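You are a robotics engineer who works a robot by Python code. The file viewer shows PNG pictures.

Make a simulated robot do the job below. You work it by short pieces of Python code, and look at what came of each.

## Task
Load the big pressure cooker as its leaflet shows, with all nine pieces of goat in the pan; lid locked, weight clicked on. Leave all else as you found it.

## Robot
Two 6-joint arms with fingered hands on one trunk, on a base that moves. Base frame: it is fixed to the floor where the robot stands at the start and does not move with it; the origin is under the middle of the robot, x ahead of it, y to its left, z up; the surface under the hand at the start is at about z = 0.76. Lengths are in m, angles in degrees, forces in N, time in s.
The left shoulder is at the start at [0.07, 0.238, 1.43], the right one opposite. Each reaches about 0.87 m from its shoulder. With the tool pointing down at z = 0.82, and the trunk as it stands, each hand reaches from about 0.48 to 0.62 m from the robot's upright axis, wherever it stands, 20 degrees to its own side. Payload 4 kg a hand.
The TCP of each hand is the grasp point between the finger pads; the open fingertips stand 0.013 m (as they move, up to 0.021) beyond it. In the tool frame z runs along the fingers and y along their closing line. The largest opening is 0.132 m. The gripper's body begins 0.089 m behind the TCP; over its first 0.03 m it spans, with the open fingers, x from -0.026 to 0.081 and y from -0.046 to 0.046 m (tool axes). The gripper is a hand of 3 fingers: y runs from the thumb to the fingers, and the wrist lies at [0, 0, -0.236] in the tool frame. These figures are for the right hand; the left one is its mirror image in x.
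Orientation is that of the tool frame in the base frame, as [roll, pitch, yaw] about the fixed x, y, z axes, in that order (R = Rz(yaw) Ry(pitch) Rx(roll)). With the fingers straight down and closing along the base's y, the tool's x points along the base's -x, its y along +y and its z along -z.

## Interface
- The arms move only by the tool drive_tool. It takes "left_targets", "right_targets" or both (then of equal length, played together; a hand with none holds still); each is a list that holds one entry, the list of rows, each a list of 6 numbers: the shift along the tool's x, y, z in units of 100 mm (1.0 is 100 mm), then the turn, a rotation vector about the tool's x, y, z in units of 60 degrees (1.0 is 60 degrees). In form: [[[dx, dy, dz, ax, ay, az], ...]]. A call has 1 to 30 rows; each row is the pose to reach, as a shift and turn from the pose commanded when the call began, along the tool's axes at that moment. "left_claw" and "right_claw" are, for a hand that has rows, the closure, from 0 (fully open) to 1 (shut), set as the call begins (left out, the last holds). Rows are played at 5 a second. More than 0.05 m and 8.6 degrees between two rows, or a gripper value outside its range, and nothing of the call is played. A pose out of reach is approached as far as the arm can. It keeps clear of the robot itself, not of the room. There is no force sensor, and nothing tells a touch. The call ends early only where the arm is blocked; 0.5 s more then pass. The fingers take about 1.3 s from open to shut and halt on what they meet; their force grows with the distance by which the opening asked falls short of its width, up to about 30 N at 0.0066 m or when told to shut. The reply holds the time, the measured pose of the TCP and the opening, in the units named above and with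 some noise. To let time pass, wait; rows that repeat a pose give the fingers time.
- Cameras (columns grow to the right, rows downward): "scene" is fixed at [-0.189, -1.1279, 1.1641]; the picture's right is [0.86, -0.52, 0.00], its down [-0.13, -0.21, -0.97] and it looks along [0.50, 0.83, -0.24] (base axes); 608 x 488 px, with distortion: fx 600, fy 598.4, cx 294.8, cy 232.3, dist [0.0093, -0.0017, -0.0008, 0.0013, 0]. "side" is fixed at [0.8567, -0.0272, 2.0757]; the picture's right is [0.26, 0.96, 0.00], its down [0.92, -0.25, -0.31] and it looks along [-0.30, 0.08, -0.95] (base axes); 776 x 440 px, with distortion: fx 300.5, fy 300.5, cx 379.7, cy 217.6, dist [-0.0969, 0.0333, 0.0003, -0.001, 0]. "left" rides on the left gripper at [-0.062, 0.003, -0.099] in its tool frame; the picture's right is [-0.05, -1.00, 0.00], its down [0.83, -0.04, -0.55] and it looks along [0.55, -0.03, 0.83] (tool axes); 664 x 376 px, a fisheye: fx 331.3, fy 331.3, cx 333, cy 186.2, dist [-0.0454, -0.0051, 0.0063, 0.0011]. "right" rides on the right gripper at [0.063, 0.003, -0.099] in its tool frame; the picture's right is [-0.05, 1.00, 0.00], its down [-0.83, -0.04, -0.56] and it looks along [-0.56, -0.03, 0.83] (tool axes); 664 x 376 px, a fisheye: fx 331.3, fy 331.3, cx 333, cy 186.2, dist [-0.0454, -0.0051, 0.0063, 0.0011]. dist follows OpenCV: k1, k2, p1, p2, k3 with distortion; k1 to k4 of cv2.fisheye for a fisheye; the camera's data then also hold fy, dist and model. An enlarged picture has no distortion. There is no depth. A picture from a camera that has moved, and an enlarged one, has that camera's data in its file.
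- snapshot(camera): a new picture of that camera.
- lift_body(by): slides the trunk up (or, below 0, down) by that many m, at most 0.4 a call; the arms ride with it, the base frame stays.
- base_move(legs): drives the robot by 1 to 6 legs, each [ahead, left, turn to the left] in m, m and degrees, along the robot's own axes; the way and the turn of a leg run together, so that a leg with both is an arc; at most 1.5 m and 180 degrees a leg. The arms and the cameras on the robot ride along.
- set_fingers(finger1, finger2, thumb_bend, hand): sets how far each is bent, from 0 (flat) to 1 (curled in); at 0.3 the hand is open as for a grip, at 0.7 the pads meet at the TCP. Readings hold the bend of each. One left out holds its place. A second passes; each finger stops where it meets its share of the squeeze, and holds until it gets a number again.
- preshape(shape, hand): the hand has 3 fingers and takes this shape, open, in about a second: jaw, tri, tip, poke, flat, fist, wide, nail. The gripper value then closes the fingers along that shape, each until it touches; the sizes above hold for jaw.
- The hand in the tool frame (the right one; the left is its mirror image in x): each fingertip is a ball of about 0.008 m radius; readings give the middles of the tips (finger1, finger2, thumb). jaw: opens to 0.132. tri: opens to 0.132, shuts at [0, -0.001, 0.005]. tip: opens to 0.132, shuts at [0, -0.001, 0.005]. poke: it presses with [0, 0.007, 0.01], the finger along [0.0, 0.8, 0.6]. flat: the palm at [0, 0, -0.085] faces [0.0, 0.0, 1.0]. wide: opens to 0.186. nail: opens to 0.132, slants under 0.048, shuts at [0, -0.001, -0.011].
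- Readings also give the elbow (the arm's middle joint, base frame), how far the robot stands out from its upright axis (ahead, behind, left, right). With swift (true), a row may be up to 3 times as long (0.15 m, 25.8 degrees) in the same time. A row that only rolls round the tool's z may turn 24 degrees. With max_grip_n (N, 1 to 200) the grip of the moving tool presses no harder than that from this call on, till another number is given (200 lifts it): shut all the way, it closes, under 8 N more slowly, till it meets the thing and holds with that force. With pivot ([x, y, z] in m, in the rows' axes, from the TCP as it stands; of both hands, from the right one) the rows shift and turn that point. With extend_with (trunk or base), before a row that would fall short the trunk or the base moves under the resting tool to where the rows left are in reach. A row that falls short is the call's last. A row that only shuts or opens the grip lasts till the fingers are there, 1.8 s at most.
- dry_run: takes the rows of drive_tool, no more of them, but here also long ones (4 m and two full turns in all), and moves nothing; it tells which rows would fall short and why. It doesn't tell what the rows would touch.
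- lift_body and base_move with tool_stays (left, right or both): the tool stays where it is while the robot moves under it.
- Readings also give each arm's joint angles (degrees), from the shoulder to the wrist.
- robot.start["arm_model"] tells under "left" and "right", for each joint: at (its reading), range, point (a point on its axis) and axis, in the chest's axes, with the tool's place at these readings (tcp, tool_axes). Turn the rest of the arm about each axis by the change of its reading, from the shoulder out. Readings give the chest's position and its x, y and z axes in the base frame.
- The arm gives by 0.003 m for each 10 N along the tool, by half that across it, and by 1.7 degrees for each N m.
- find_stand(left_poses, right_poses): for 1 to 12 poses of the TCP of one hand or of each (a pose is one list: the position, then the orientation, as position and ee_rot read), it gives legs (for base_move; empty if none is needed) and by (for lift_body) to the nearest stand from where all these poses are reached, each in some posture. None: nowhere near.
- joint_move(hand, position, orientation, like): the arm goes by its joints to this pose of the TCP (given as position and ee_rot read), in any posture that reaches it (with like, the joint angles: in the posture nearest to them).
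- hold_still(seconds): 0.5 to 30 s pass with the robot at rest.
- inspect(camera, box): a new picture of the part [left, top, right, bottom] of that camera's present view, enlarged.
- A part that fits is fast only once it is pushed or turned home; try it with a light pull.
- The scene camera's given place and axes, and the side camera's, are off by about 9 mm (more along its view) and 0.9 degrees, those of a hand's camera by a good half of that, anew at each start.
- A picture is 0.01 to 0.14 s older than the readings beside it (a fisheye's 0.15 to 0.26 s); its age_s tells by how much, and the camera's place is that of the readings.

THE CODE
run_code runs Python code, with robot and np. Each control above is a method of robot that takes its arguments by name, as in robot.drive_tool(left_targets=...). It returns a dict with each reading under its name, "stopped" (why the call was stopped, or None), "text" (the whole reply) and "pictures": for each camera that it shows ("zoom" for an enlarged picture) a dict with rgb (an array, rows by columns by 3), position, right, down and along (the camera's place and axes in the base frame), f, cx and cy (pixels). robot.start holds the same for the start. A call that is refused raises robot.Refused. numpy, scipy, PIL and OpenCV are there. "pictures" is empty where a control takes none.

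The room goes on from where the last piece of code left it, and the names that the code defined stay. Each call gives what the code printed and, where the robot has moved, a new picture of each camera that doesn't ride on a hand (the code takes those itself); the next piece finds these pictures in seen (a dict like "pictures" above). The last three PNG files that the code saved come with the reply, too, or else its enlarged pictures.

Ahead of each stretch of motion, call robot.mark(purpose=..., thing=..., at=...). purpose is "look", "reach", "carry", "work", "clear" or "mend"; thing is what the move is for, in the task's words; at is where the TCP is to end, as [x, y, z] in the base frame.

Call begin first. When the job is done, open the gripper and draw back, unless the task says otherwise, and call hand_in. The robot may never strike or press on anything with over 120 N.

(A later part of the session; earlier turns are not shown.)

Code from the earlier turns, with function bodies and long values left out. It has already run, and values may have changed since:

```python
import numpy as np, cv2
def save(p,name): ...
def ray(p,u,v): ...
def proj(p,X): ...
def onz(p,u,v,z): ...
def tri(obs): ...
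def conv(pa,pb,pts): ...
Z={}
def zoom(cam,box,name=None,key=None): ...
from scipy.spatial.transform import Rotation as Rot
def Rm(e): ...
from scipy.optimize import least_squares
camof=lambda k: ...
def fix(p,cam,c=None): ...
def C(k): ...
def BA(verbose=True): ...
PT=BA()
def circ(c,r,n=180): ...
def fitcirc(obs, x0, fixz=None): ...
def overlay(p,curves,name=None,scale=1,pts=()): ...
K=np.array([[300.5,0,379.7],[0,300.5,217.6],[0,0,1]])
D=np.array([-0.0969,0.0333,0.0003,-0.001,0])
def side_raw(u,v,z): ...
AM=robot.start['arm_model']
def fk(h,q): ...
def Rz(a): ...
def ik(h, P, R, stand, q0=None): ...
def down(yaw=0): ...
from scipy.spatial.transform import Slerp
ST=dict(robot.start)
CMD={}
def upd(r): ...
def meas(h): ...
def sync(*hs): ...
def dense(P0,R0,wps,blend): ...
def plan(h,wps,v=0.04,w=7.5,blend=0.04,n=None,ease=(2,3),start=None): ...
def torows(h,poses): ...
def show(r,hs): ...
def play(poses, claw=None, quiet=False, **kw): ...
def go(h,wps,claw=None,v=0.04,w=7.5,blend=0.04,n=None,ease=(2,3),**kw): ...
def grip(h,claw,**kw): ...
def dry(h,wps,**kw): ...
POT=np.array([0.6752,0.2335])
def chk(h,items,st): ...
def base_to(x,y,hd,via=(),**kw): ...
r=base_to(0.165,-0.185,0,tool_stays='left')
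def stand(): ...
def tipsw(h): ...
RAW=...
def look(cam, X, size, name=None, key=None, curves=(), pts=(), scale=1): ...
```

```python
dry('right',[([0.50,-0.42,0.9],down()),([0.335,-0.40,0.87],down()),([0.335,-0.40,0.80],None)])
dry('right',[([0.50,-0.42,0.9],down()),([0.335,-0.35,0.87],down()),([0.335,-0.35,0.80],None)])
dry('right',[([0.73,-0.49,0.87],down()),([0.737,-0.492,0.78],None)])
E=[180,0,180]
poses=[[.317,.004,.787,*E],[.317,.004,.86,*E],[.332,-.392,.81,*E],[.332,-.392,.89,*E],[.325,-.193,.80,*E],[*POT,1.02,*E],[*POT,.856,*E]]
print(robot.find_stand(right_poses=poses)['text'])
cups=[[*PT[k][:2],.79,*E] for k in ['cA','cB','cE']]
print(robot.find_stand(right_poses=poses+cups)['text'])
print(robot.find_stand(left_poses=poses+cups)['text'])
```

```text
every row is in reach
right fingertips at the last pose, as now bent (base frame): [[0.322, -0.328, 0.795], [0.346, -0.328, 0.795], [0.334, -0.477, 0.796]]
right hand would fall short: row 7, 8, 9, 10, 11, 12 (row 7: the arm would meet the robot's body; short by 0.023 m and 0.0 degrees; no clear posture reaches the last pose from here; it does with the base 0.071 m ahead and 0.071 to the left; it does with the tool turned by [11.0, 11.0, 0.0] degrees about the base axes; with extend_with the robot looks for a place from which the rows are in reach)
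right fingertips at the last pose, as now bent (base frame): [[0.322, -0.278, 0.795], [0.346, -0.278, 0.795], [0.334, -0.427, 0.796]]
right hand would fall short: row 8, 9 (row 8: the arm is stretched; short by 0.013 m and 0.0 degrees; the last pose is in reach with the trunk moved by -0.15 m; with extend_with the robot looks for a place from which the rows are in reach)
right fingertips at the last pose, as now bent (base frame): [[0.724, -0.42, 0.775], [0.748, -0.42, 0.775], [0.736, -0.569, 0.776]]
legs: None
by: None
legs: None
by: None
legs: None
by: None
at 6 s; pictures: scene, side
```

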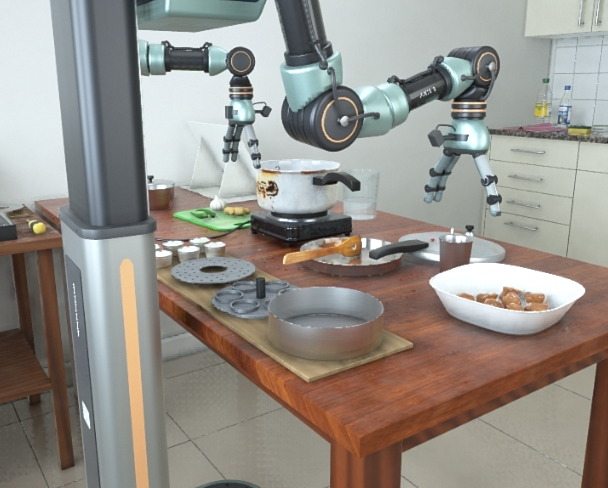

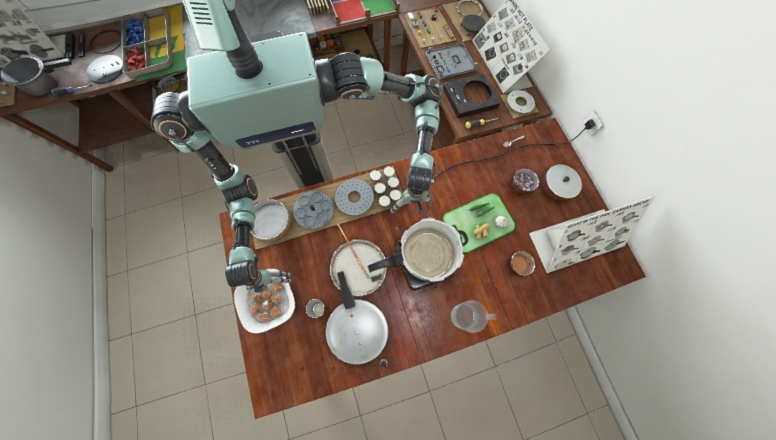

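```python
import time
st=stand()
def rel2w(p,st): return Rz(st[2])@np.array([p[0],p[1],0])+[st[0],st[1],p[2]]
for z in [0.8,0.88,0.98]:
  for x in [0.05,0.15,0.25,0.35,0.45,0.55]:
    last=None
    for y in np.arange(-0.28,0.05,0.02):
        P=rel2w([x,y,z],st);P1=rel2w([max(x,0.3),-0.34,max(z,.85)],st);P2=rel2w([x,-0.34,z],st)
        t=robot.dry_run(right_targets=[torows('right',[(P1,down()),(P2,down()),(P,down())])])['text']
        if 'row 3' in t or '2, 3' in t: break
        last=y
    if last is None: print(z,x,'none',t[:100]);continue
    q,e,m=ik('right',rel2w([x,last,z],st),down(),st)
    print(z,x,'ymax %.2f'%last,q.round(0),t[30:100])
```

```text
0.8 0.05 ymax -0.20 [-59. -10.   0. 114.  -6. -55. -95.] ow 3 (row 3: the arm would meet the robot's body; short by 0.01 m and 
0.8 0.15 ymax -0.20 [-44.  -9.   0. 112.  -7. -68. -94.] ow 3 (row 3: the arm would meet the robot's body; short by 0.02 m and 
0.8 0.25 ymax -0.20 [-27.  -8.   0. 105.  -7. -78. -92.] ow 3 (row 3: the arm would meet the robot's body; short by 0.017 m and
0.8 0.35 ymax -0.18 [-10. -10.   0.  91. -10. -81. -90.] ow 3 (row 3: the arm would meet the robot's body; short by 0.02 m and 
0.8 0.45 ymax -0.16 [  9. -10.   0.  70. -10. -80. -87.] ow 3 (row 3: the arm would meet the robot's body; short by 0.02 m and 
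0.8 0.55 ymax -0.08 [ 45. -14.   0.  11. -12. -57. -74.] ow 3 (row 3: the arm is stretched; short by 0.022 m and 0.0 degrees; n
0.88 0.05 none right hand would fall short: row 2, 3 (row 2: joint 1 at its end (1 is at the shoulder); short by 0.
0.88 0.15 ymax -0.22 [-49.  -7.   0. 130.  -5. -80. -95.] ow 3 (row 3: the arm would meet the robot's body; short by 0.013 m and
0.88 0.25 ymax -0.22 [-30.  -6.   0. 121.  -5. -92. -93.] ow 3 (row 3: the arm would meet the robot's body; short by 0.01 m and 
0.88 0.35 ymax -0.20 [-12.  -9.   0. 108.  -8. -96. -93.] ow 3 (row 3: the arm would meet the robot's body; short by 0.015 m and
0.88 0.45 ymax -0.18 [  7.  -9.   0.  88.  -9. -95. -90.] ow 3 (row 3: the arm would meet the robot's body; short by 0.015 m and
0.88 0.55 ymax -0.14 [ 27. -11.   0.  58. -10. -87. -84.] ow 3 (row 3: the arm would meet the robot's body; short by 0.008 m and
0.98 0.05 none right hand would fall short: row 2, 3 (row 2: the arm can't take that pose from this posture; short 
0.98 0.15 none right hand would fall short: row 2, 3 (row 2: the arm can't take that pose from this posture; short 
0.98 0.25 ymax -0.22 [ -28.  -10.    0.  138.   -9. -110.  -98.] ow 3 (row 3: the arm would meet the robot's body; short by 0.022 m and
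0.98 0.35 ymax -0.22 [  -8.   -6.    0.  123.   -6. -115.  -94.] ow 3 (row 3: the arm would meet the robot's body; short by 0.009 m and
0.98 0.45 ymax -0.20 [   9.   -8.    0.  104.   -8. -113.  -92.] ow 3 (row 3: the arm would meet the robot's body; short by 0.012 m and
0.98 0.55 ymax -0.16 [  27.  -11.    0.   77.  -10. -105.  -88.] ow 3 (row 3: the arm would meet the robot's body; short by 0.007 m and
at 6 s; pictures: scene, side
```

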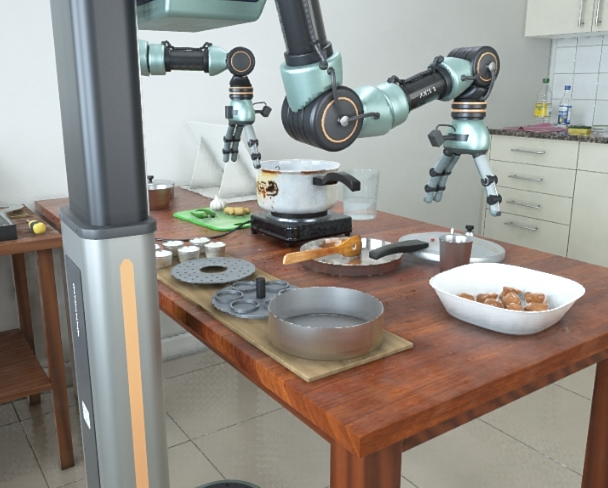

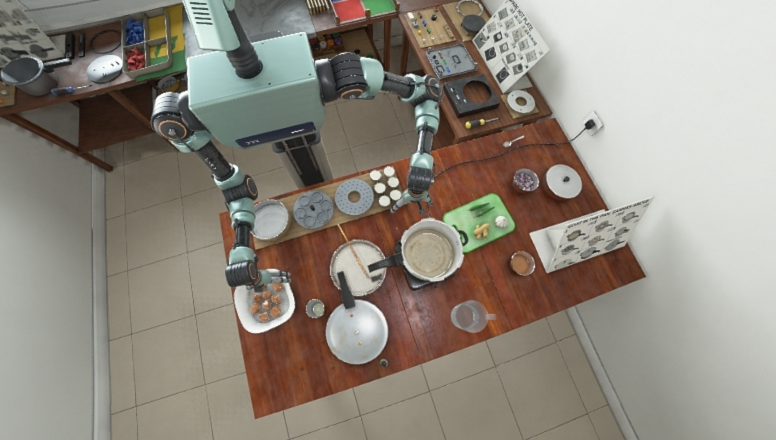

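```python
def rotv(a,th,V,p=None):
    a=np.array(a,float);a/=np.linalg.norm(a);c=np.cos(th)[:,None];s=np.sin(th)[:,None]
    W=V if p is None else V-p
    W=W*c+np.cross(a,W)*s+np.outer(W@a,a)*(1-c)
    return W if p is None else W+p
def fk3(h,Q):
    m=AM[h];n=len(Q);W=np.tile(m['point'][5],(n,1));F=np.tile(np.array(m['axis'][4])*(-1 if h=='left' else 1),(n,1))
    for j,i in [(2,3),(1,1),(0,0)]:
        th=np.radians(Q[:,j]-m['at'][i]);W=rotv(m['axis'][i],th,W,np.array(m['point'][i]));F=rotv(m['axis'][i],th,F)
    return W,F
def margin(h,Prel,zdir=np.array([0,0,-1.])):
    W=Prel-0.236*zdir;n=len(W);Q=np.tile([0,10,90.],(n,1))
    for it in range(25):
        w,F=fk3(h,Q);J=np.stack([(fk3(h,Q+np.eye(3)[k]*.1)[0]-w)/.1 for k in range(3)],2)
        A=J.transpose(0,2,1)@J+np.eye(3)*1e-8
        d=np.linalg.solve(A,(J.transpose(0,2,1)@(W-w)[:,:,None]))[:,:,0]
        Q=Q+np.clip(d,-15,15);Q[:,2]=np.clip(Q[:,2],15,160)
    w,F=fk3(h,Q);e=np.linalg.norm(w-W,axis=1)
    wp=np.degrees(np.arccos(np.clip((F*zdir).sum(-1),-1,1)))
    mg=np.min([Q[:,0]+66,Q[:,1]+9,(Q[:,2]-20)/2,144-Q[:,2],115-wp,80-Q[:,1]],0)
    return np.where(e<1e-3,mg,-50)
def search(tasks,xs,ys,hs,zs,top=6,ok=None):
    G=np.array(np.meshgrid(xs,ys,hs,zs,indexing='ij')).reshape(4,-1).T
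    if ok is not None: G=G[ok(G)]
    c=np.cos(np.radians(G[:,2]));s=np.sin(np.radians(G[:,2]));M=np.full(len(G),99.)
    for h,P in tasks:
        i=np.where(M>-3)[0]
        if len(i)==0: break
        dx=P[0]-G[i,0];dy=P[1]-G[i,1]
        M[i]=np.minimum(M[i],margin(h,np.stack([c[i]*dx+s[i]*dy,-s[i]*dx+c[i]*dy,P[2]-G[i,3]],1)))
    for i in np.argsort(-M)[:top]: print(G[i].round(3),round(M[i],1))
    return G,M
def oknear(G):
    th=np.radians(G[:,2]);ok=np.ones(len(G),bool)
    for cx,cy in [(-.055,.09),(-.055,-.09)]: ok&=G[:,0]+cx*np.cos(th)-cy*np.sin(th)<0.15-0.04*G[:,1]
    for cx,cy in [(.23,.21),(-.23,.21),(.23,-.21),(-.23,-.21)]:
        X=G[:,0]+cx*np.cos(th)-cy*np.sin(th);Y=G[:,1]+cx*np.sin(th)+cy*np.cos(th)
        ok&=(Y<0.56)&(Y>-0.5)
    return ok
R_='right';L_='left'
Tpot=lambda h,zs:[(h,[*POT,z]) for z in zs]
xs=np.arange(0.04,0.22,0.02);ys=np.arange(-0.3,0.36,0.02);hs=np.arange(-40,50,10);zs=[1.40,1.43,1.46,1.49]
print('triv+pan+rack R');search(Tpot(R_,[.856,1.03])+[(R_,[.317,.004,.787]),(R_,[.317,.004,.85]),(R_,[.332,-.392,.81]),(R_,[.332,-.392,.89]),(R_,[.325,-.193,.8]),(R_,[.48,.1,1.0]),(R_,[.48,-.1,1.0])],xs,ys,hs,zs,ok=oknear)
print('pan+rack R');search(Tpot(R_,[.89,1.03])+[(R_,[.332,-.392,.81]),(R_,[.332,-.392,.89]),(R_,[.325,-.193,.8]),(R_,[.48,-.1,1.0])],xs,ys,hs,zs,ok=oknear)
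cupT=lambda h:[(h,[*PT[k][:2],z]) for k in['cA','cB','cE','cF'] for z in(.79,.85)]+[(h,[POT[0]+.06*np.cos(a),POT[1]+.06*np.sin(a),z]) for a in np.arange(4)*np.pi/2 for z in(.93,1.0)]
print('cups R');search(cupT(R_),xs,ys,hs,zs,ok=oknear)
print('cups L');search(cupT(L_),xs,ys,hs,zs,ok=oknear)
print('triv L');search(Tpot(L_,[.856,1.0])+[(L_,[.317,.004,.787]),(L_,[.317,.004,.85]),(L_,[.48,.12,1.0])],xs,ys,hs,zs,ok=oknear);
```

```text
triv+pan+rack R
[ 0.08  0.28 10.    1.46] -2.2
[ 0.06  0.3  10.    1.43] -2.9
[ 0.14  0.12 30.    1.49] -3.0
[ 0.12  0.28 20.    1.43] -3.0
[ 0.14  0.08 30.    1.4 ] -3.1
[ 0.08  0.28 10.    1.4 ] -3.1
pan+rack R
[ 0.06  0.22 20.    1.49] 3.0
[ 0.04  0.3  10.    1.43] 1.8
[ 0.06  0.3  10.    1.43] 0.8
[ 0.04  0.28 10.    1.43] -0.3
[ 0.06  0.28 10.    1.46] -1.0
[ 0.08  0.2  20.    1.49] -1.4
cups R
[ 0.04  0.24 40.    1.49] -3.9
[ 0.04  0.26 30.    1.49] -4.9
[ 0.04  0.24 40.    1.46] -5.9
[0.04 0.34 0.   1.49] -6.0
[ 0.04  0.28 20.    1.49] -6.1
[ 0.06  0.24 40.    1.49] -6.2
cups L
[ 0.16 -0.12  0.    1.49] 10.4
[  0.12  -0.1  -10.     1.49] 10.0
[ 0.16 -0.14  0.    1.49] 9.9
[  0.1   -0.1  -10.     1.46] 9.4
[  0.12  -0.12 -10.     1.49] 9.3
[ 0.14 -0.14  0.    1.46] 9.2
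triv L
[ 0.2  -0.26  0.    1.46] 13.6
[ 0.18 -0.26  0.    1.43] 11.3
[  0.16  -0.22 -10.     1.49] 10.8
[ 0.2  -0.24  0.    1.43] 10.5
[ 0.14 -0.26  0.    1.4 ] 10.5
[ 0.18 -0.24  0.    1.43] 10.5
at 6 s; pictures: none, as the robot has not moved
```

```python
robot.mark(purpose='reach',thing='trivet',at=[0.3167,0.004,0.788])
r=base_to(0.175,-0.245,0)
dry('left',[([0.3167,0.004,0.87],down()),([0.3167,0.004,0.788],None),([0.3167,0.004,0.86],None),([0.46,0.10,0.995],None),([*POT,1.0],None),([*POT,0.856],None)])
```

```text
[[0.010236723595004783, -0.06357818713801315, 0.24637033345125245]]
left pos [0.5048 0.1398 0.9834] err mm [0. 0. 0.] rot err [0. 0. 0.] gap 0.1317 q [-20.6, 55.2, 0.0, 121.0, 50.2, -88.6, 115.0]
right pos [ 0.6498 -0.4519  0.9578] err mm [0. 0. 0.] rot err [0. 0. 0.] gap 0.1319 q [12.1, -6.3, 0.0, 96.5, -6.5, -108.5, -90.7]
t 7.3 stand [ 0.178 -0.248 -0.011  1.429] stopped None
every row is in reach
left fingertips at the last pose, as now bent (base frame): [[0.686, 0.308, 0.852], [0.662, 0.308, 0.852], [0.674, 0.159, 0.853]]
at 7 s; pictures: scene, side
```

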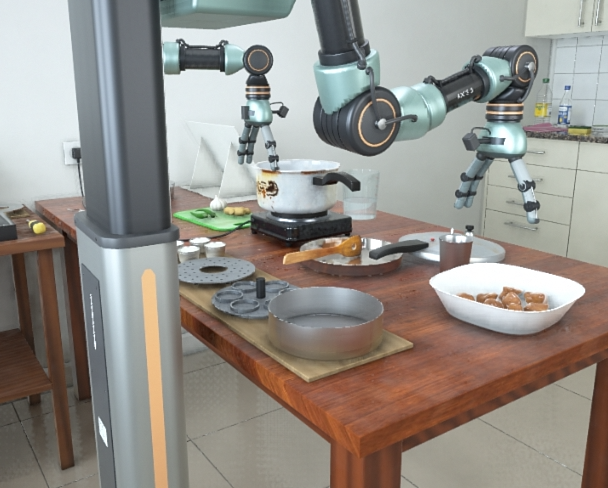

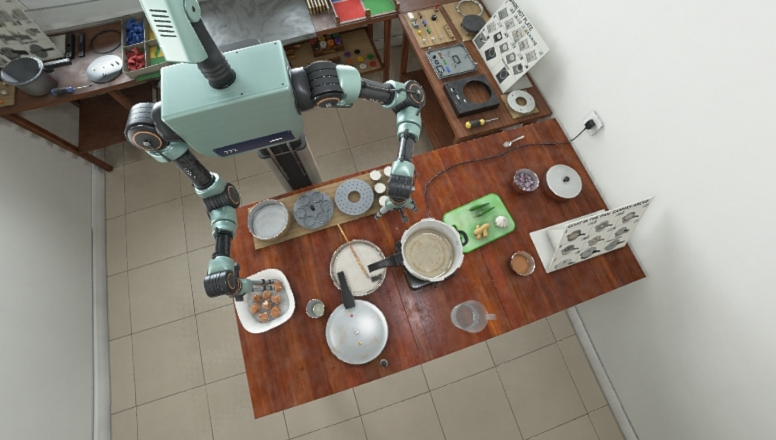

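```python
look('right',[0.675,-0.47,0.78],0.12,None,'R2_goat')
TR=np.array([0.3166,0.0038])
go('left',[([TR[0],TR[1]-0.001,0.86],down()),([TR[0],TR[1]-0.001,0.815],None)],claw=0.94)
print(ST['left_fingertips'],ST['left_bend'])
hc=circ([*TR,0.782],0.03,60)
look('scene',[*TR,0.835],0.07,'a.png','s_l1',pts=tipsw('left'),curves=[hc],scale=1.5)
look('left',[*TR,0.79],0.09,'b.png','L1',pts=tipsw('left'),curves=[hc,circ([*TR,0.782],0.09,90)],scale=1.3);
```

```text
left pos [0.3165 0.0055 0.8149] err mm [-0.1  2.7 -0.1] rot err [-0.   0.2  0.1] gap 0.0084 q [-47.1, 3.9, 0.0, 116.8, 2.8, -69.7, 91.9]
t 10.4 stand [ 0.176 -0.247  0.006  1.428] stopped None
[[-0.0125, 0.0112, 0.005], [0.0121, 0.0104, 0.0044], [-0.0005, -0.0119, 0.0041]] [0.68, 0.68, 0.67]
at 10 s; pictures: scene, side, a.png, b.png
```

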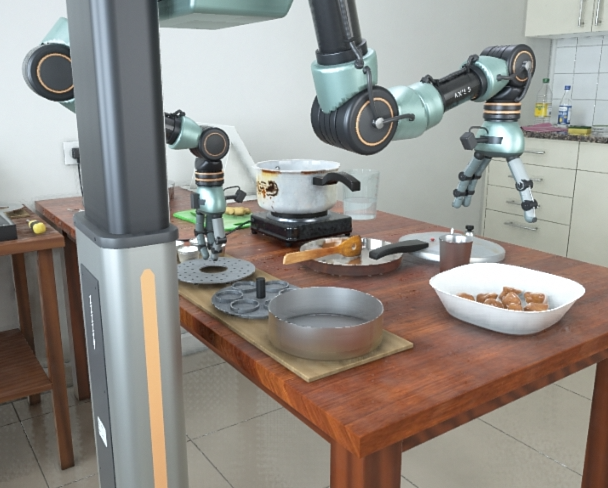

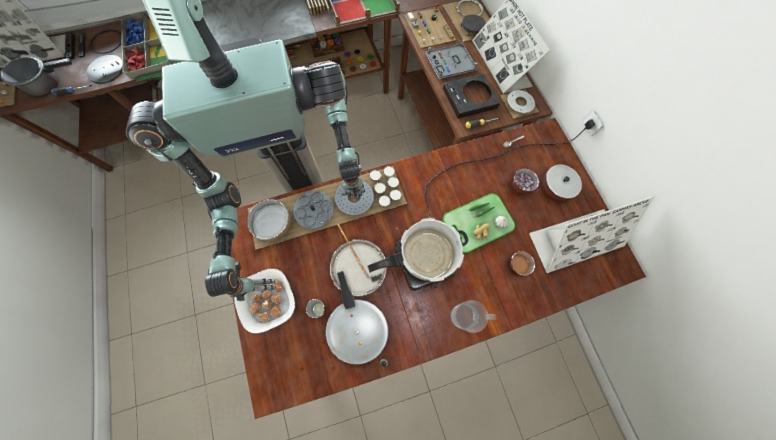

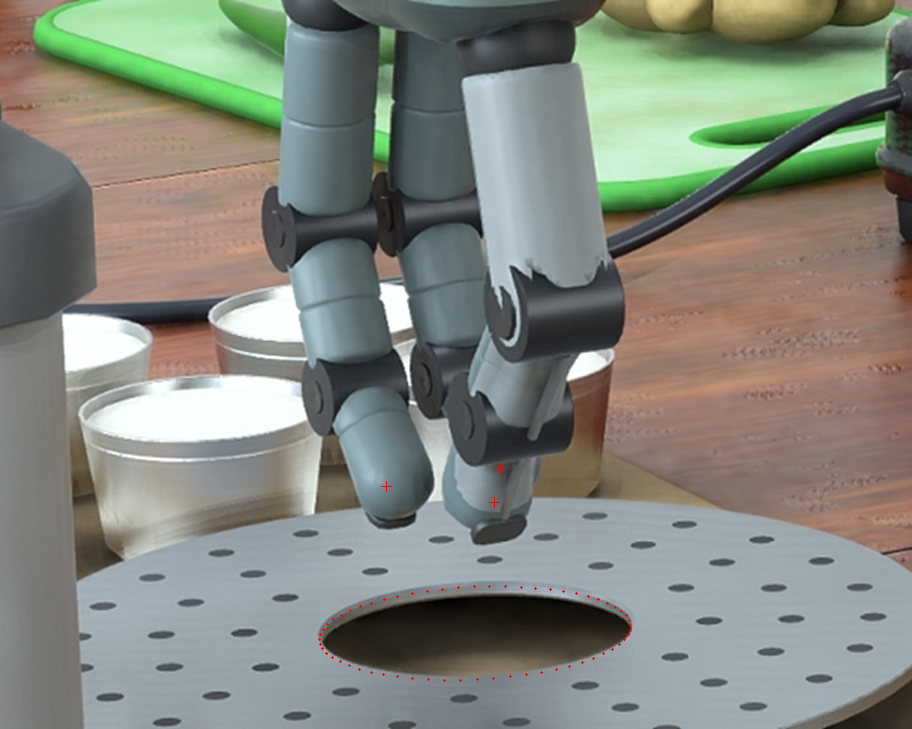

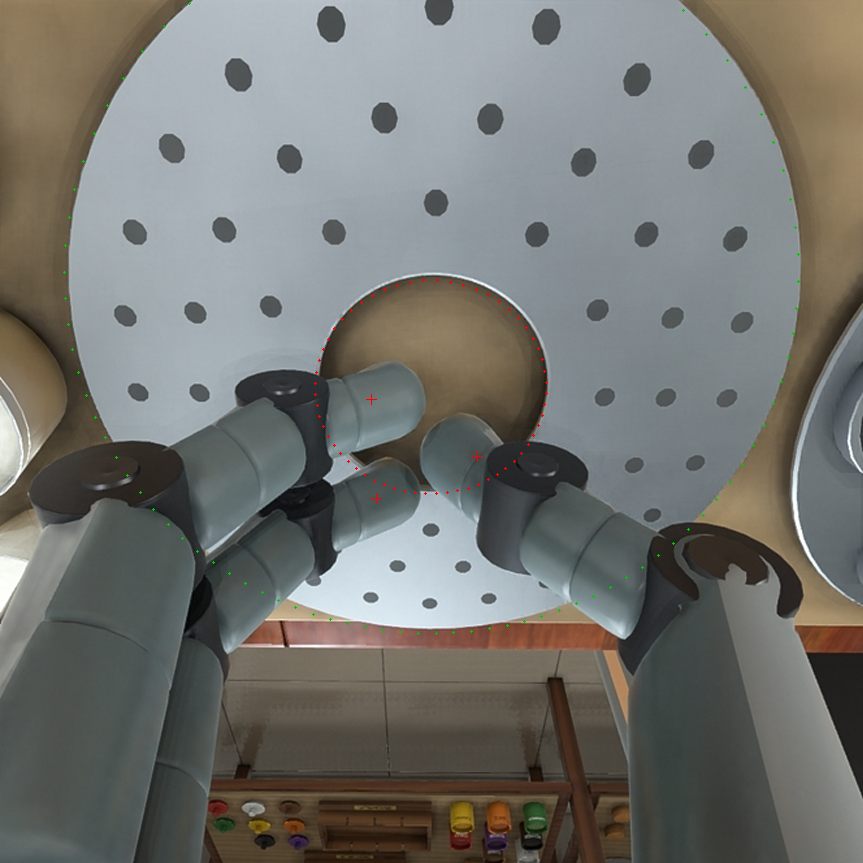

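```python
P,R=meas('left')
def onplane(p,u,v,X0,n):
    d=ray(p,u,v);return p['position']+d*((X0-p['position'])@n)/(d@n)
def joint(a,b,xc):
    pa,pb=C('L1'),C('s_l1')
    def res(x):
        A=P+R@np.array([xc-x[2],x[0],x[1]]);B=P+R@np.array([b[2]+x[2],x[0],x[1]])
        return np.r_[proj(pa,A)-np.array(a)/1.3,proj(pb,B)-np.array(b[:2])/1.5]
    s=least_squares(res,[0,-.02,.011]);return s.x,s.fun.round(1)
print('f distal',joint((283,386),(318,400,.012),-.012))
print('f mid',joint((107,472),(277,233,.012),-.012))
print('t distal',joint((537,463),(465,420,0),0))
print('t mid',joint((727,560),(500,312,0),0))
print('tip f',R.T@(onplane(C('L1'),395/1.3,395/1.3,P+R@[-.012,0,0],R[:,0])-P),'tip t',R.T@(onplane(C('L1'),453/1.3,447/1.3,P,R[:,0])-P))
P0,R0=np.array(robot.start['right_position']),Rm(robot.start['right_ee_rot'])
for n,(u,v,x) in dict(fd=(178,337,.024),fm=(188,268,.024),fb=(240,183,.012),td=(388,382,.012),tm=(370,303,.013),tb=(352,188,0)).items():
    print('open',n,R0.T@(onplane(C('s_rh'),u,v,P0+R0@[x,0,0],R0[:,0])-P0))
look('left',P+R@[0,0,-.01],0.05,'a.png',None,pts=tipsw('left'),scale=1.3);
```

```text
f distal (array([ 0.0248, -0.0102,  0.0086]), array([ 0.8,  3.1, -3.8,  1.6]))
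f mid (array([ 0.0403, -0.0404,  0.0095]), array([ 0.6,  2.8, -4.4,  2.4]))
t distal (array([-0.0206, -0.0151,  0.0098]), array([ 0.5,  3.4, -3.3,  2.5]))
t mid (array([-0.0424, -0.0414,  0.0115]), array([ 0.2,  2.3, -2.4,  2.7]))
tip f [-0.012   0.0064  0.0086] tip t [ 0.     -0.0068  0.0084]
open fd [ 0.024   0.0606 -0.0187]
open fm [ 0.024   0.053  -0.0493]
open fb [ 0.012   0.032  -0.0865]
open td [ 0.012  -0.0724 -0.0183]
open tm [ 0.013  -0.061  -0.0481]
open tb [-0.     -0.0302 -0.0894]
at 10 s; pictures: a.png
```

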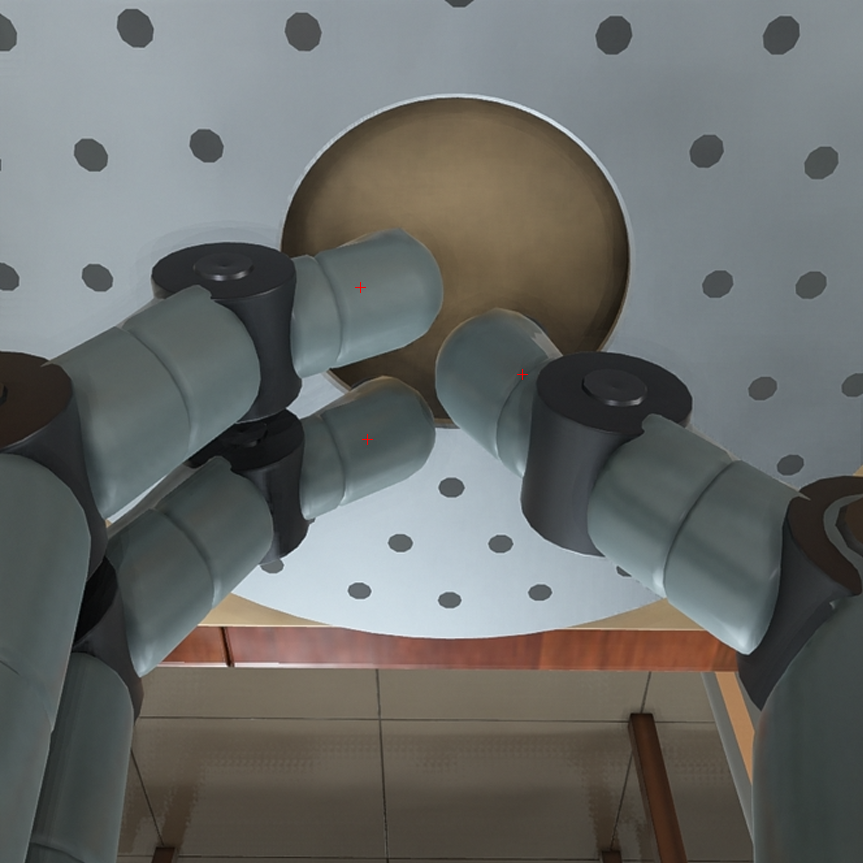

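```python
sync('left')
go('left',[([TR[0]+.0005,TR[1]-0.001,0.7865],down())],claw=1-0.016/0.132,v=0.015)
print(ST['left_fingertips'])
robot.mark(purpose='work',thing='trivet',at=[0.3167,0.004,0.7865])
play({'left':[CMD['left']]*3},{'left':1-0.030/0.132})
print(ST['left_fingertips'],ST['left_bend'])
look('scene',[*TR,0.80],0.06,'a.png',None,pts=tipsw('left'),curves=[hc],scale=1.5)
look('left',[*TR,0.785],0.05,'b.png','L2',pts=tipsw('left'),curves=[hc],scale=1.3);
```

```text
left pos [0.3159 0.0017 0.7876] err mm [-1.2 -1.1  1.1] rot err [-0.3 -0.2 -0. ] gap 0.0165 q [-44.8, 2.9, 0.0, 110.4, 2.6, -65.3, 91.0]
t 11.7 stand [ 0.176 -0.247  0.006  1.428] stopped None
[[-0.0128, 0.0162, 0.006], [0.0124, 0.0161, 0.0047], [-0.0003, -0.0172, 0.0047]]
left pos [0.3165 0.0007 0.789 ] err mm [-0.6 -2.1  2.5] rot err [-0.  -0.2  0. ] gap 0.0278 q [-44.9, 2.7, 0.0, 110.7, 2.0, -65.5, 91.0]
t 13.2 stand [ 0.176 -0.247  0.006  1.429] stopped None
[[-0.0116, 0.0193, 0.0041], [0.0123, 0.0211, 0.004], [-0.0004, -0.0205, 0.0031]] [0.63, 0.63, 0.62]
at 13 s; pictures: scene, side, a.png, b.png
```

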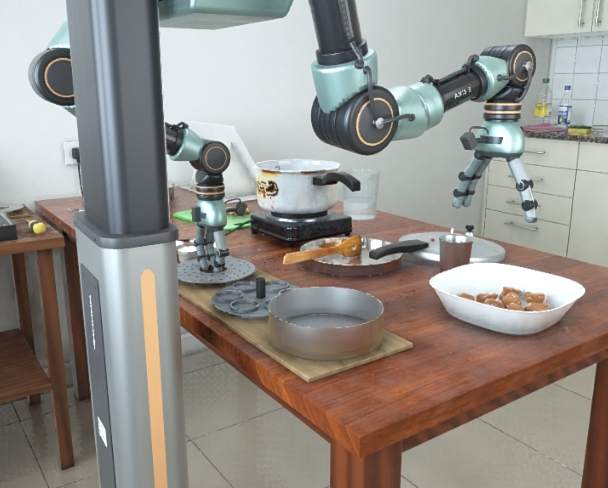

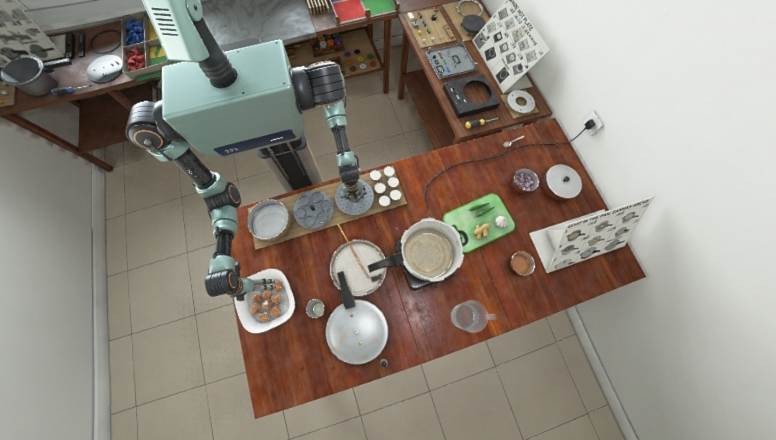

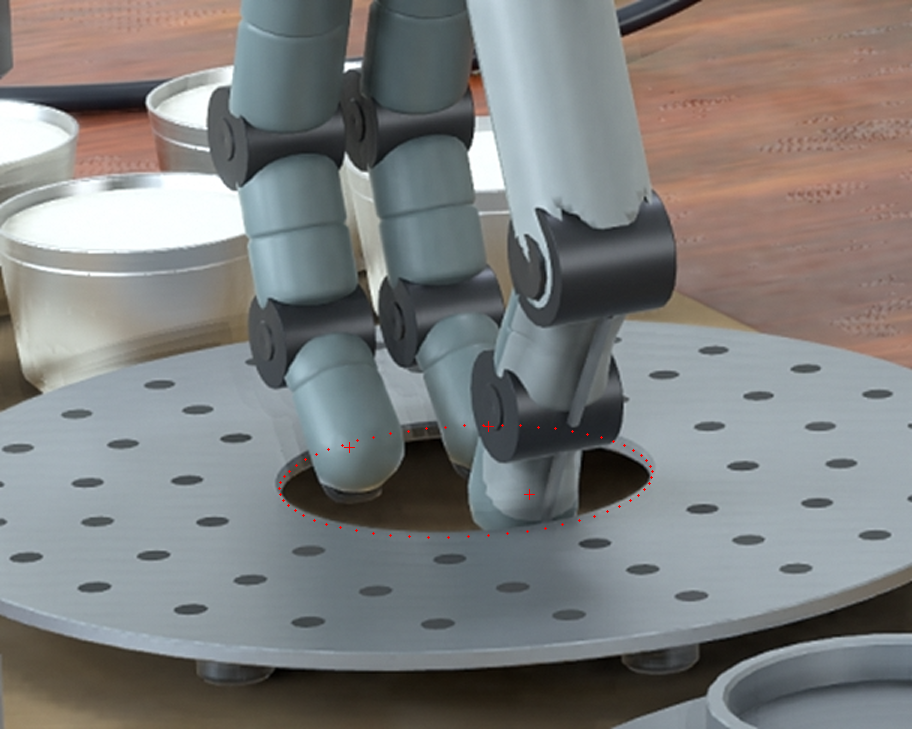

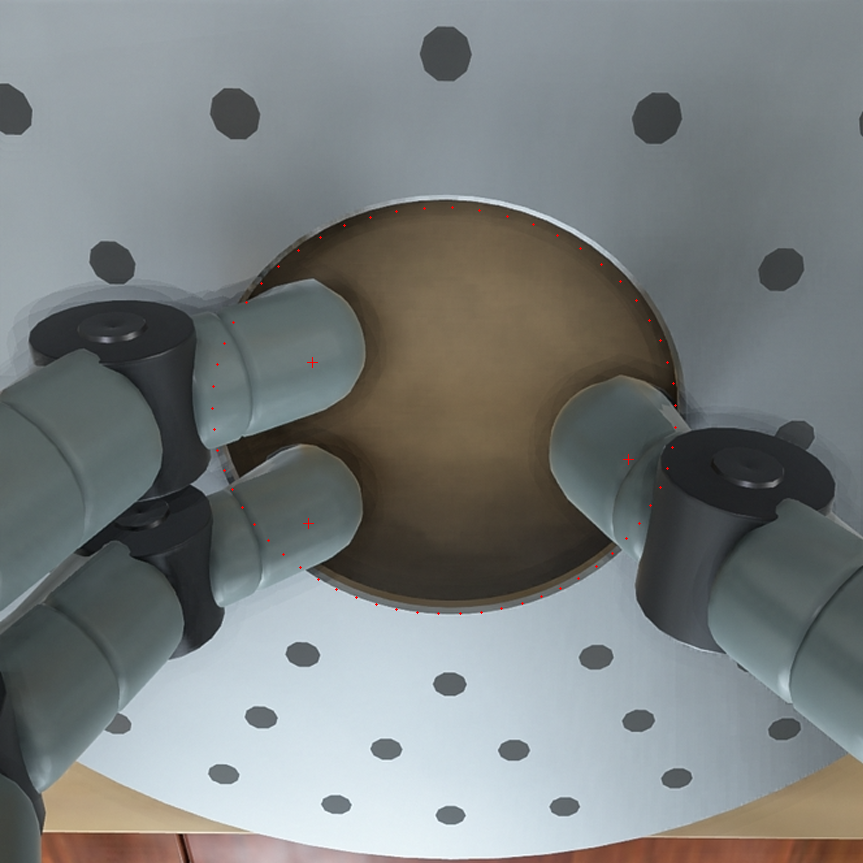

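```python
def Rphi(phi,tilt=0):
    # tool y points along azimuth phi; tilt>0 leans the wrist towards -y of the tool (fingers swing to +y)
    return down(phi-90)@Rot.from_euler('x',-tilt,degrees=True).as_matrix()
def u(phi): return np.array([np.cos(np.radians(phi)),np.sin(np.radians(phi))])
print(Rphi(0,4))
robot.mark(purpose='mend',thing='trivet',at=[*(TR+0.045*u(-20)),0.79])
dry('left',[([*TR,0.812],None),([*(TR+0.045*u(-20)),0.82],Rphi(-20,4)),([*(TR+0.045*u(-20)),0.787],None),([*(TR+0.045*u(-20)),0.86],None),([0.52,0.06,1.0],Rphi(-40,4)),([*(POT+.045*u(-55)),1.0],Rphi(-55,4)),([*(POT+.045*u(-55)),0.856],None)])
```

```text
[[-0.      0.9976  0.0698]
 [ 1.      0.      0.    ]
 [ 0.      0.0698 -0.9976]]
every row is in reach
left fingertips at the last pose, as now bent (base frame): [[0.702, 0.17, 0.856], [0.722, 0.183, 0.856], [0.689, 0.21, 0.854]]
at 13 s; pictures: scene, side
```

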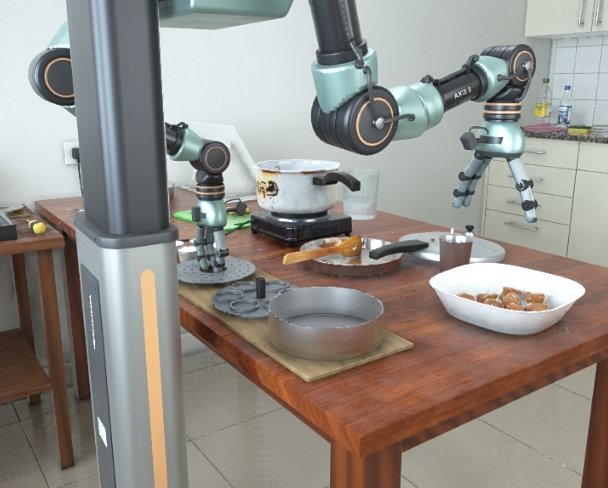

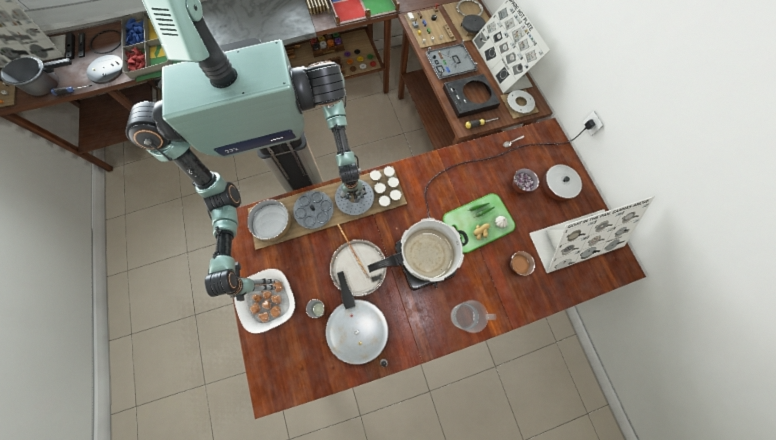

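```python
PH=-20
play({'left':[CMD['left']]+plan('left',[([*TR,0.808],None,0.004)],v=0.015,ease=(1,0))},{'left':1-0.018/0.132},quiet=True)
go('left',[([*(TR+0.045*u(PH)),0.812],Rphi(PH,3))],w=8.3,ease=(1,1))
print(ST['left_fingertips'],ST['left_bend'])
r=upd(robot.set_fingers(finger1=0.39,finger2=0.39,thumb_bend=0.57,hand='left'))
print(ST['left_fingertips'],ST['left_bend'],ST['left_finger_gap'])
T=tipsw('left');print(T,np.linalg.norm(T[:,:2]-TR,axis=1))
oc=circ([*TR,0.782],0.09,120)
look('scene',[*(TR+.03*u(PH)),0.82],0.09,'a.png','s_l3',pts=T,curves=[hc,oc],scale=1.5)
look('left',[*(TR+.045*u(PH)),0.785],0.09,'b.png','L3',pts=T,curves=[hc,oc],scale=1.3);
```

```text
left pos [ 0.3575 -0.0132  0.8126] err mm [-1.4 -1.6  0.6] rot err [-0.1  0.  -0.2] gap 0.0181 q [-42.0, 0.1, 0.0, 114.9, 1.3, -69.9, -20.6]
t 17.6 stand [ 0.175 -0.247  0.006  1.428] stopped None
[[-0.0117, 0.0171, 0.0048], [0.0123, 0.0169, 0.0044], [-0.0009, -0.0182, 0.0032]] [0.65, 0.65, 0.65]
[[-0.0119, 0.0589, 0.0056], [0.0117, 0.0579, 0.0061], [0.0, -0.0316, 0.0037]] [0.4, 0.4, 0.56] 0.0755
[[ 0.4092 -0.0448  0.8103]
 [ 0.4163 -0.0223  0.8097]
 [ 0.3282 -0.0027  0.8073]] [0.1046 0.1031 0.0133]
at 19 s; pictures: scene, side, a.png, b.png
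```

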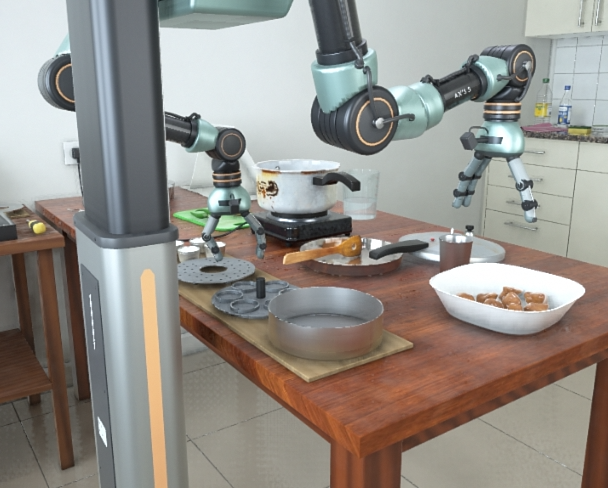

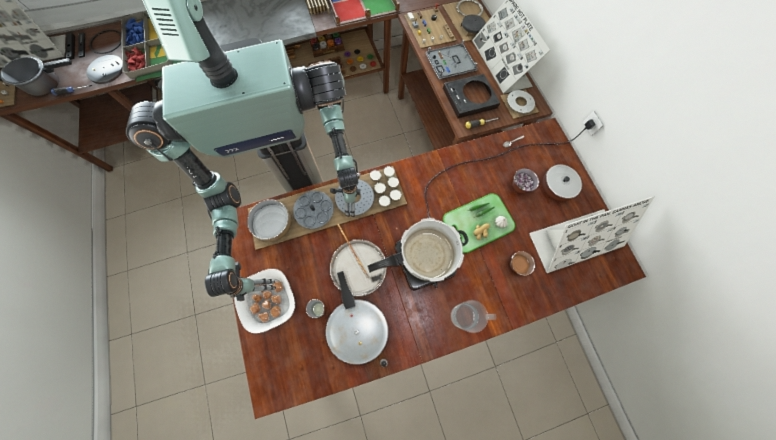

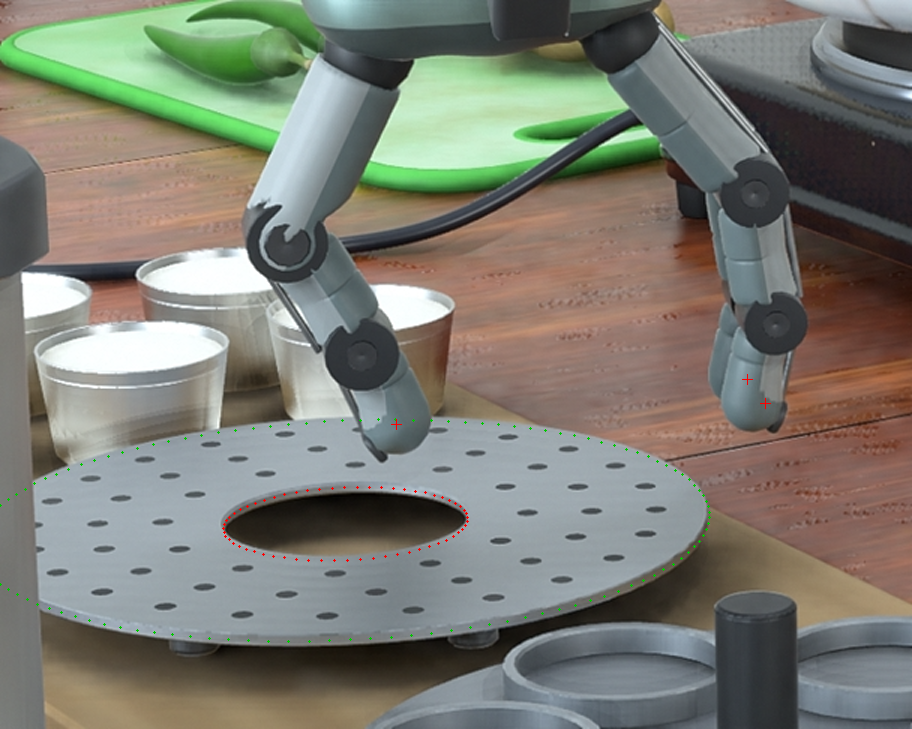

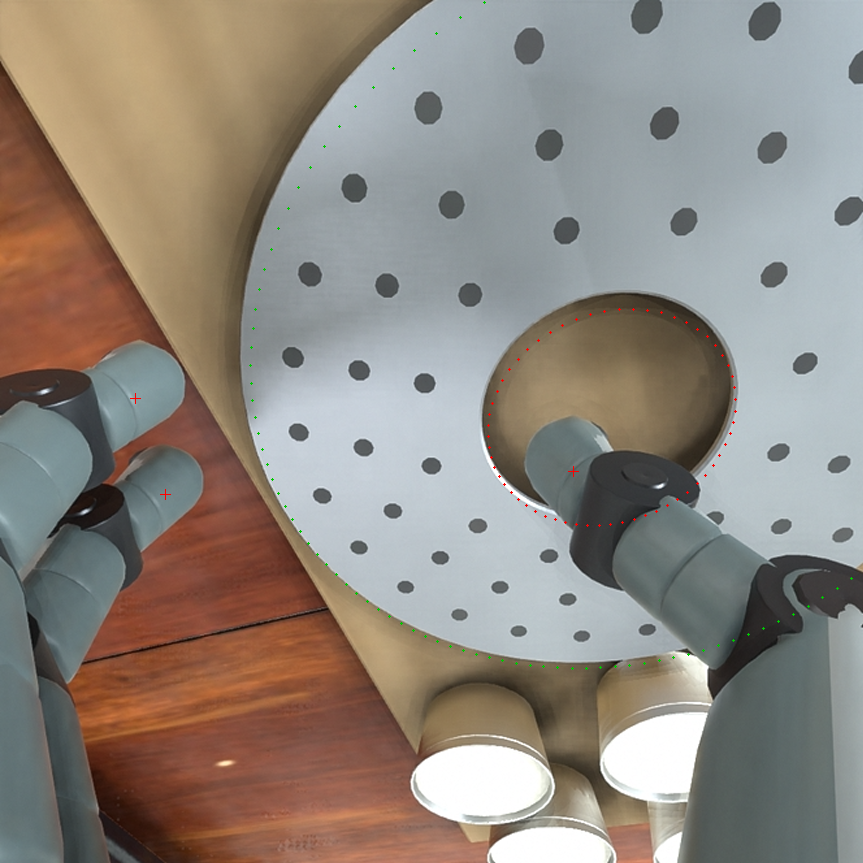

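```python
sync('left')
TR=np.array([0.3168,0.002])
robot.mark(purpose='reach',thing='trivet',at=[*(TR+0.047*u(PH)),0.782])
go('left',[([*(TR+0.047*u(PH)),0.7825],Rphi(PH,1))],v=0.015)
r=upd(robot.set_fingers(finger1=0.62,finger2=0.62,thumb_bend=0.75,hand='left'))
show(r,['left']);print(ST['left_fingertips'],ST['left_bend'])
T=tipsw('left');print(T,np.linalg.norm(T[:,:2]-TR,axis=1))
look('scene',[*(TR+.03*u(PH)),0.80],0.09,'a.png',None,pts=T,curves=[hc,oc],scale=1.5)
```

```text
left pos [ 0.3608 -0.0143  0.7826] err mm [-0.2 -0.2  0.1] rot err [ 0.  -0.2 -0. ] gap 0.0766 q [-38.1, -0.7, 0.0, 107.5, -0.2, -68.1, -20.5]
t 19.8 stand [ 0.175 -0.247  0.006  1.428] stopped None
left pos [ 0.3617 -0.0137  0.7816] err mm [ 0.7  0.4 -0.9] rot err [-0.2 -0.5 -0.1] gap 0.0087 q [-38.1, -0.8, 0.0, 107.3, -0.3, -67.7, -20.6]
t 21.2 stand [ 0.175 -0.247  0.     1.428] stopped None
[[-0.0114, 0.0143, 0.0027], [0.0122, 0.0146, 0.0019], [0.0008, -0.005, 0.0023]] [0.67, 0.67, 0.72]
[[ 0.3713 -0.0293  0.7793]
 [ 0.3796 -0.0073  0.7801]
 [ 0.3573 -0.0113  0.7792]] [0.0628 0.0635 0.0426]
at 21 s; pictures: scene, side, a.png
```

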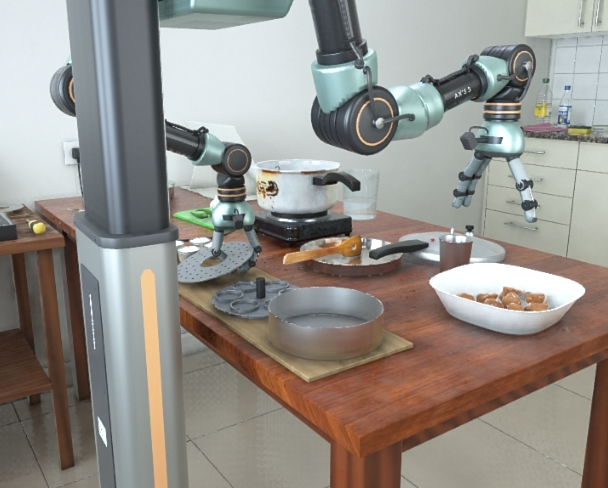

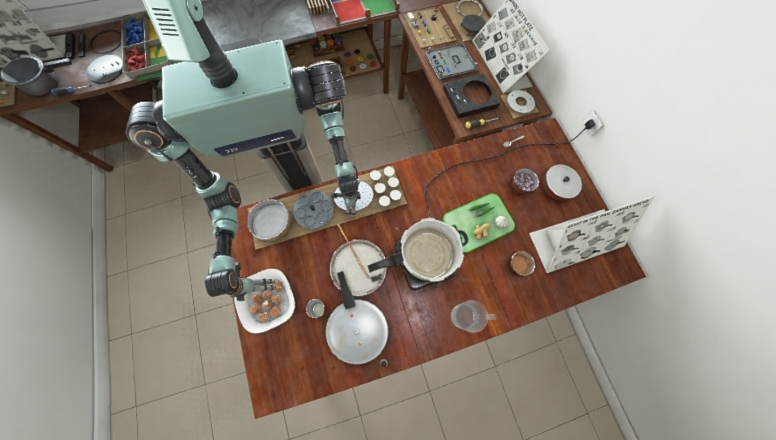

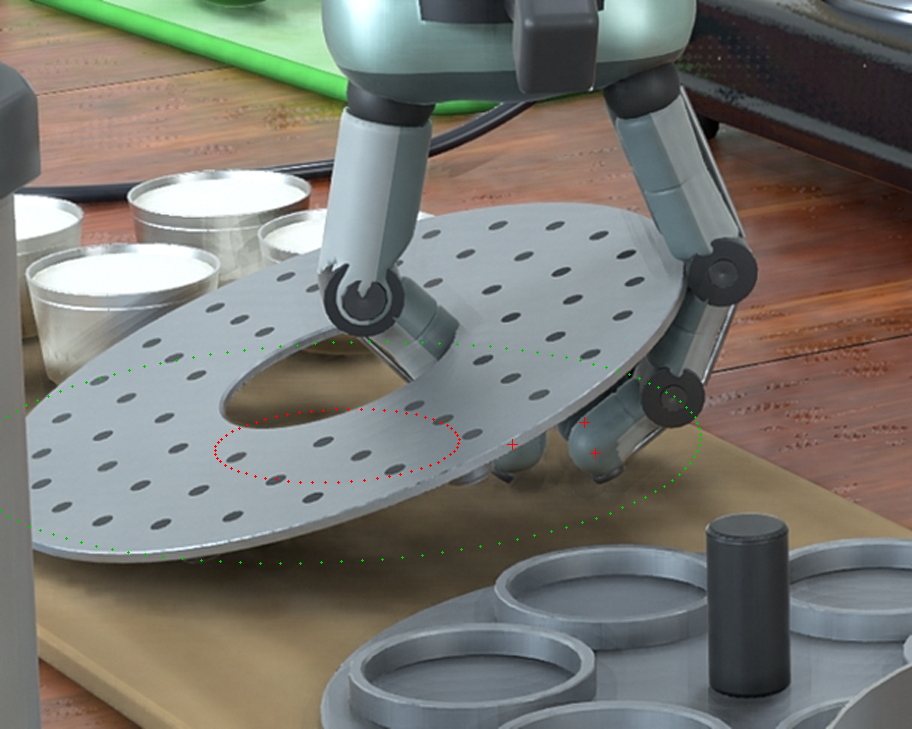

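```python
robot.mark(purpose='mend',thing='trivet',at=list(map(float,CMD['left'][0])))
r=upd(robot.set_fingers(finger1=0.52,finger2=0.52,thumb_bend=0.66,hand='left'))
print(ST['left_fingertips'],ST['left_bend'])
r=upd(robot.set_fingers(finger1=0.39,finger2=0.39,thumb_bend=0.575,hand='left'))
show(r,['left']);print(ST['left_fingertips'],ST['left_bend'])
T=tipsw('left');print(T,np.linalg.norm(T[:,:2]-TR,axis=1))
look('scene',[*(TR+.05*u(PH)),0.79],0.06,'a.png','s_l4',pts=T,curves=[hc,oc],scale=2)
look('left',[*(TR+.045*u(PH)),0.785],0.08,'b.png','L4',pts=T,curves=[hc,oc],scale=1.3);
```

```text
[[-0.0119, 0.0397, 0.0017], [0.0124, 0.0427, 0.0008], [-0.0002, -0.017, 0.0044]] [0.51, 0.49, 0.65]
left pos [ 0.3614 -0.0142  0.7829] err mm [ 0.4 -0.1  0.4] rot err [ 0.1 -0.4 -0.1] gap 0.0721 q [-38.1, -0.8, 0.0, 107.5, -0.3, -68.1, -20.6]
t 23.9 stand [ 0.175 -0.247  0.006  1.428] stopped None
[[-0.0122, 0.0588, 0.0047], [0.0123, 0.0607, 0.005], [0.0001, -0.0271, 0.0038]] [0.39, 0.39, 0.59]
[[ 0.4125 -0.0459  0.7795]
 [ 0.4227 -0.0235  0.7793]
 [ 0.3361 -0.0048  0.7785]] [0.107  0.109  0.0204]
at 24 s; pictures: scene, side, a.png, b.png
```

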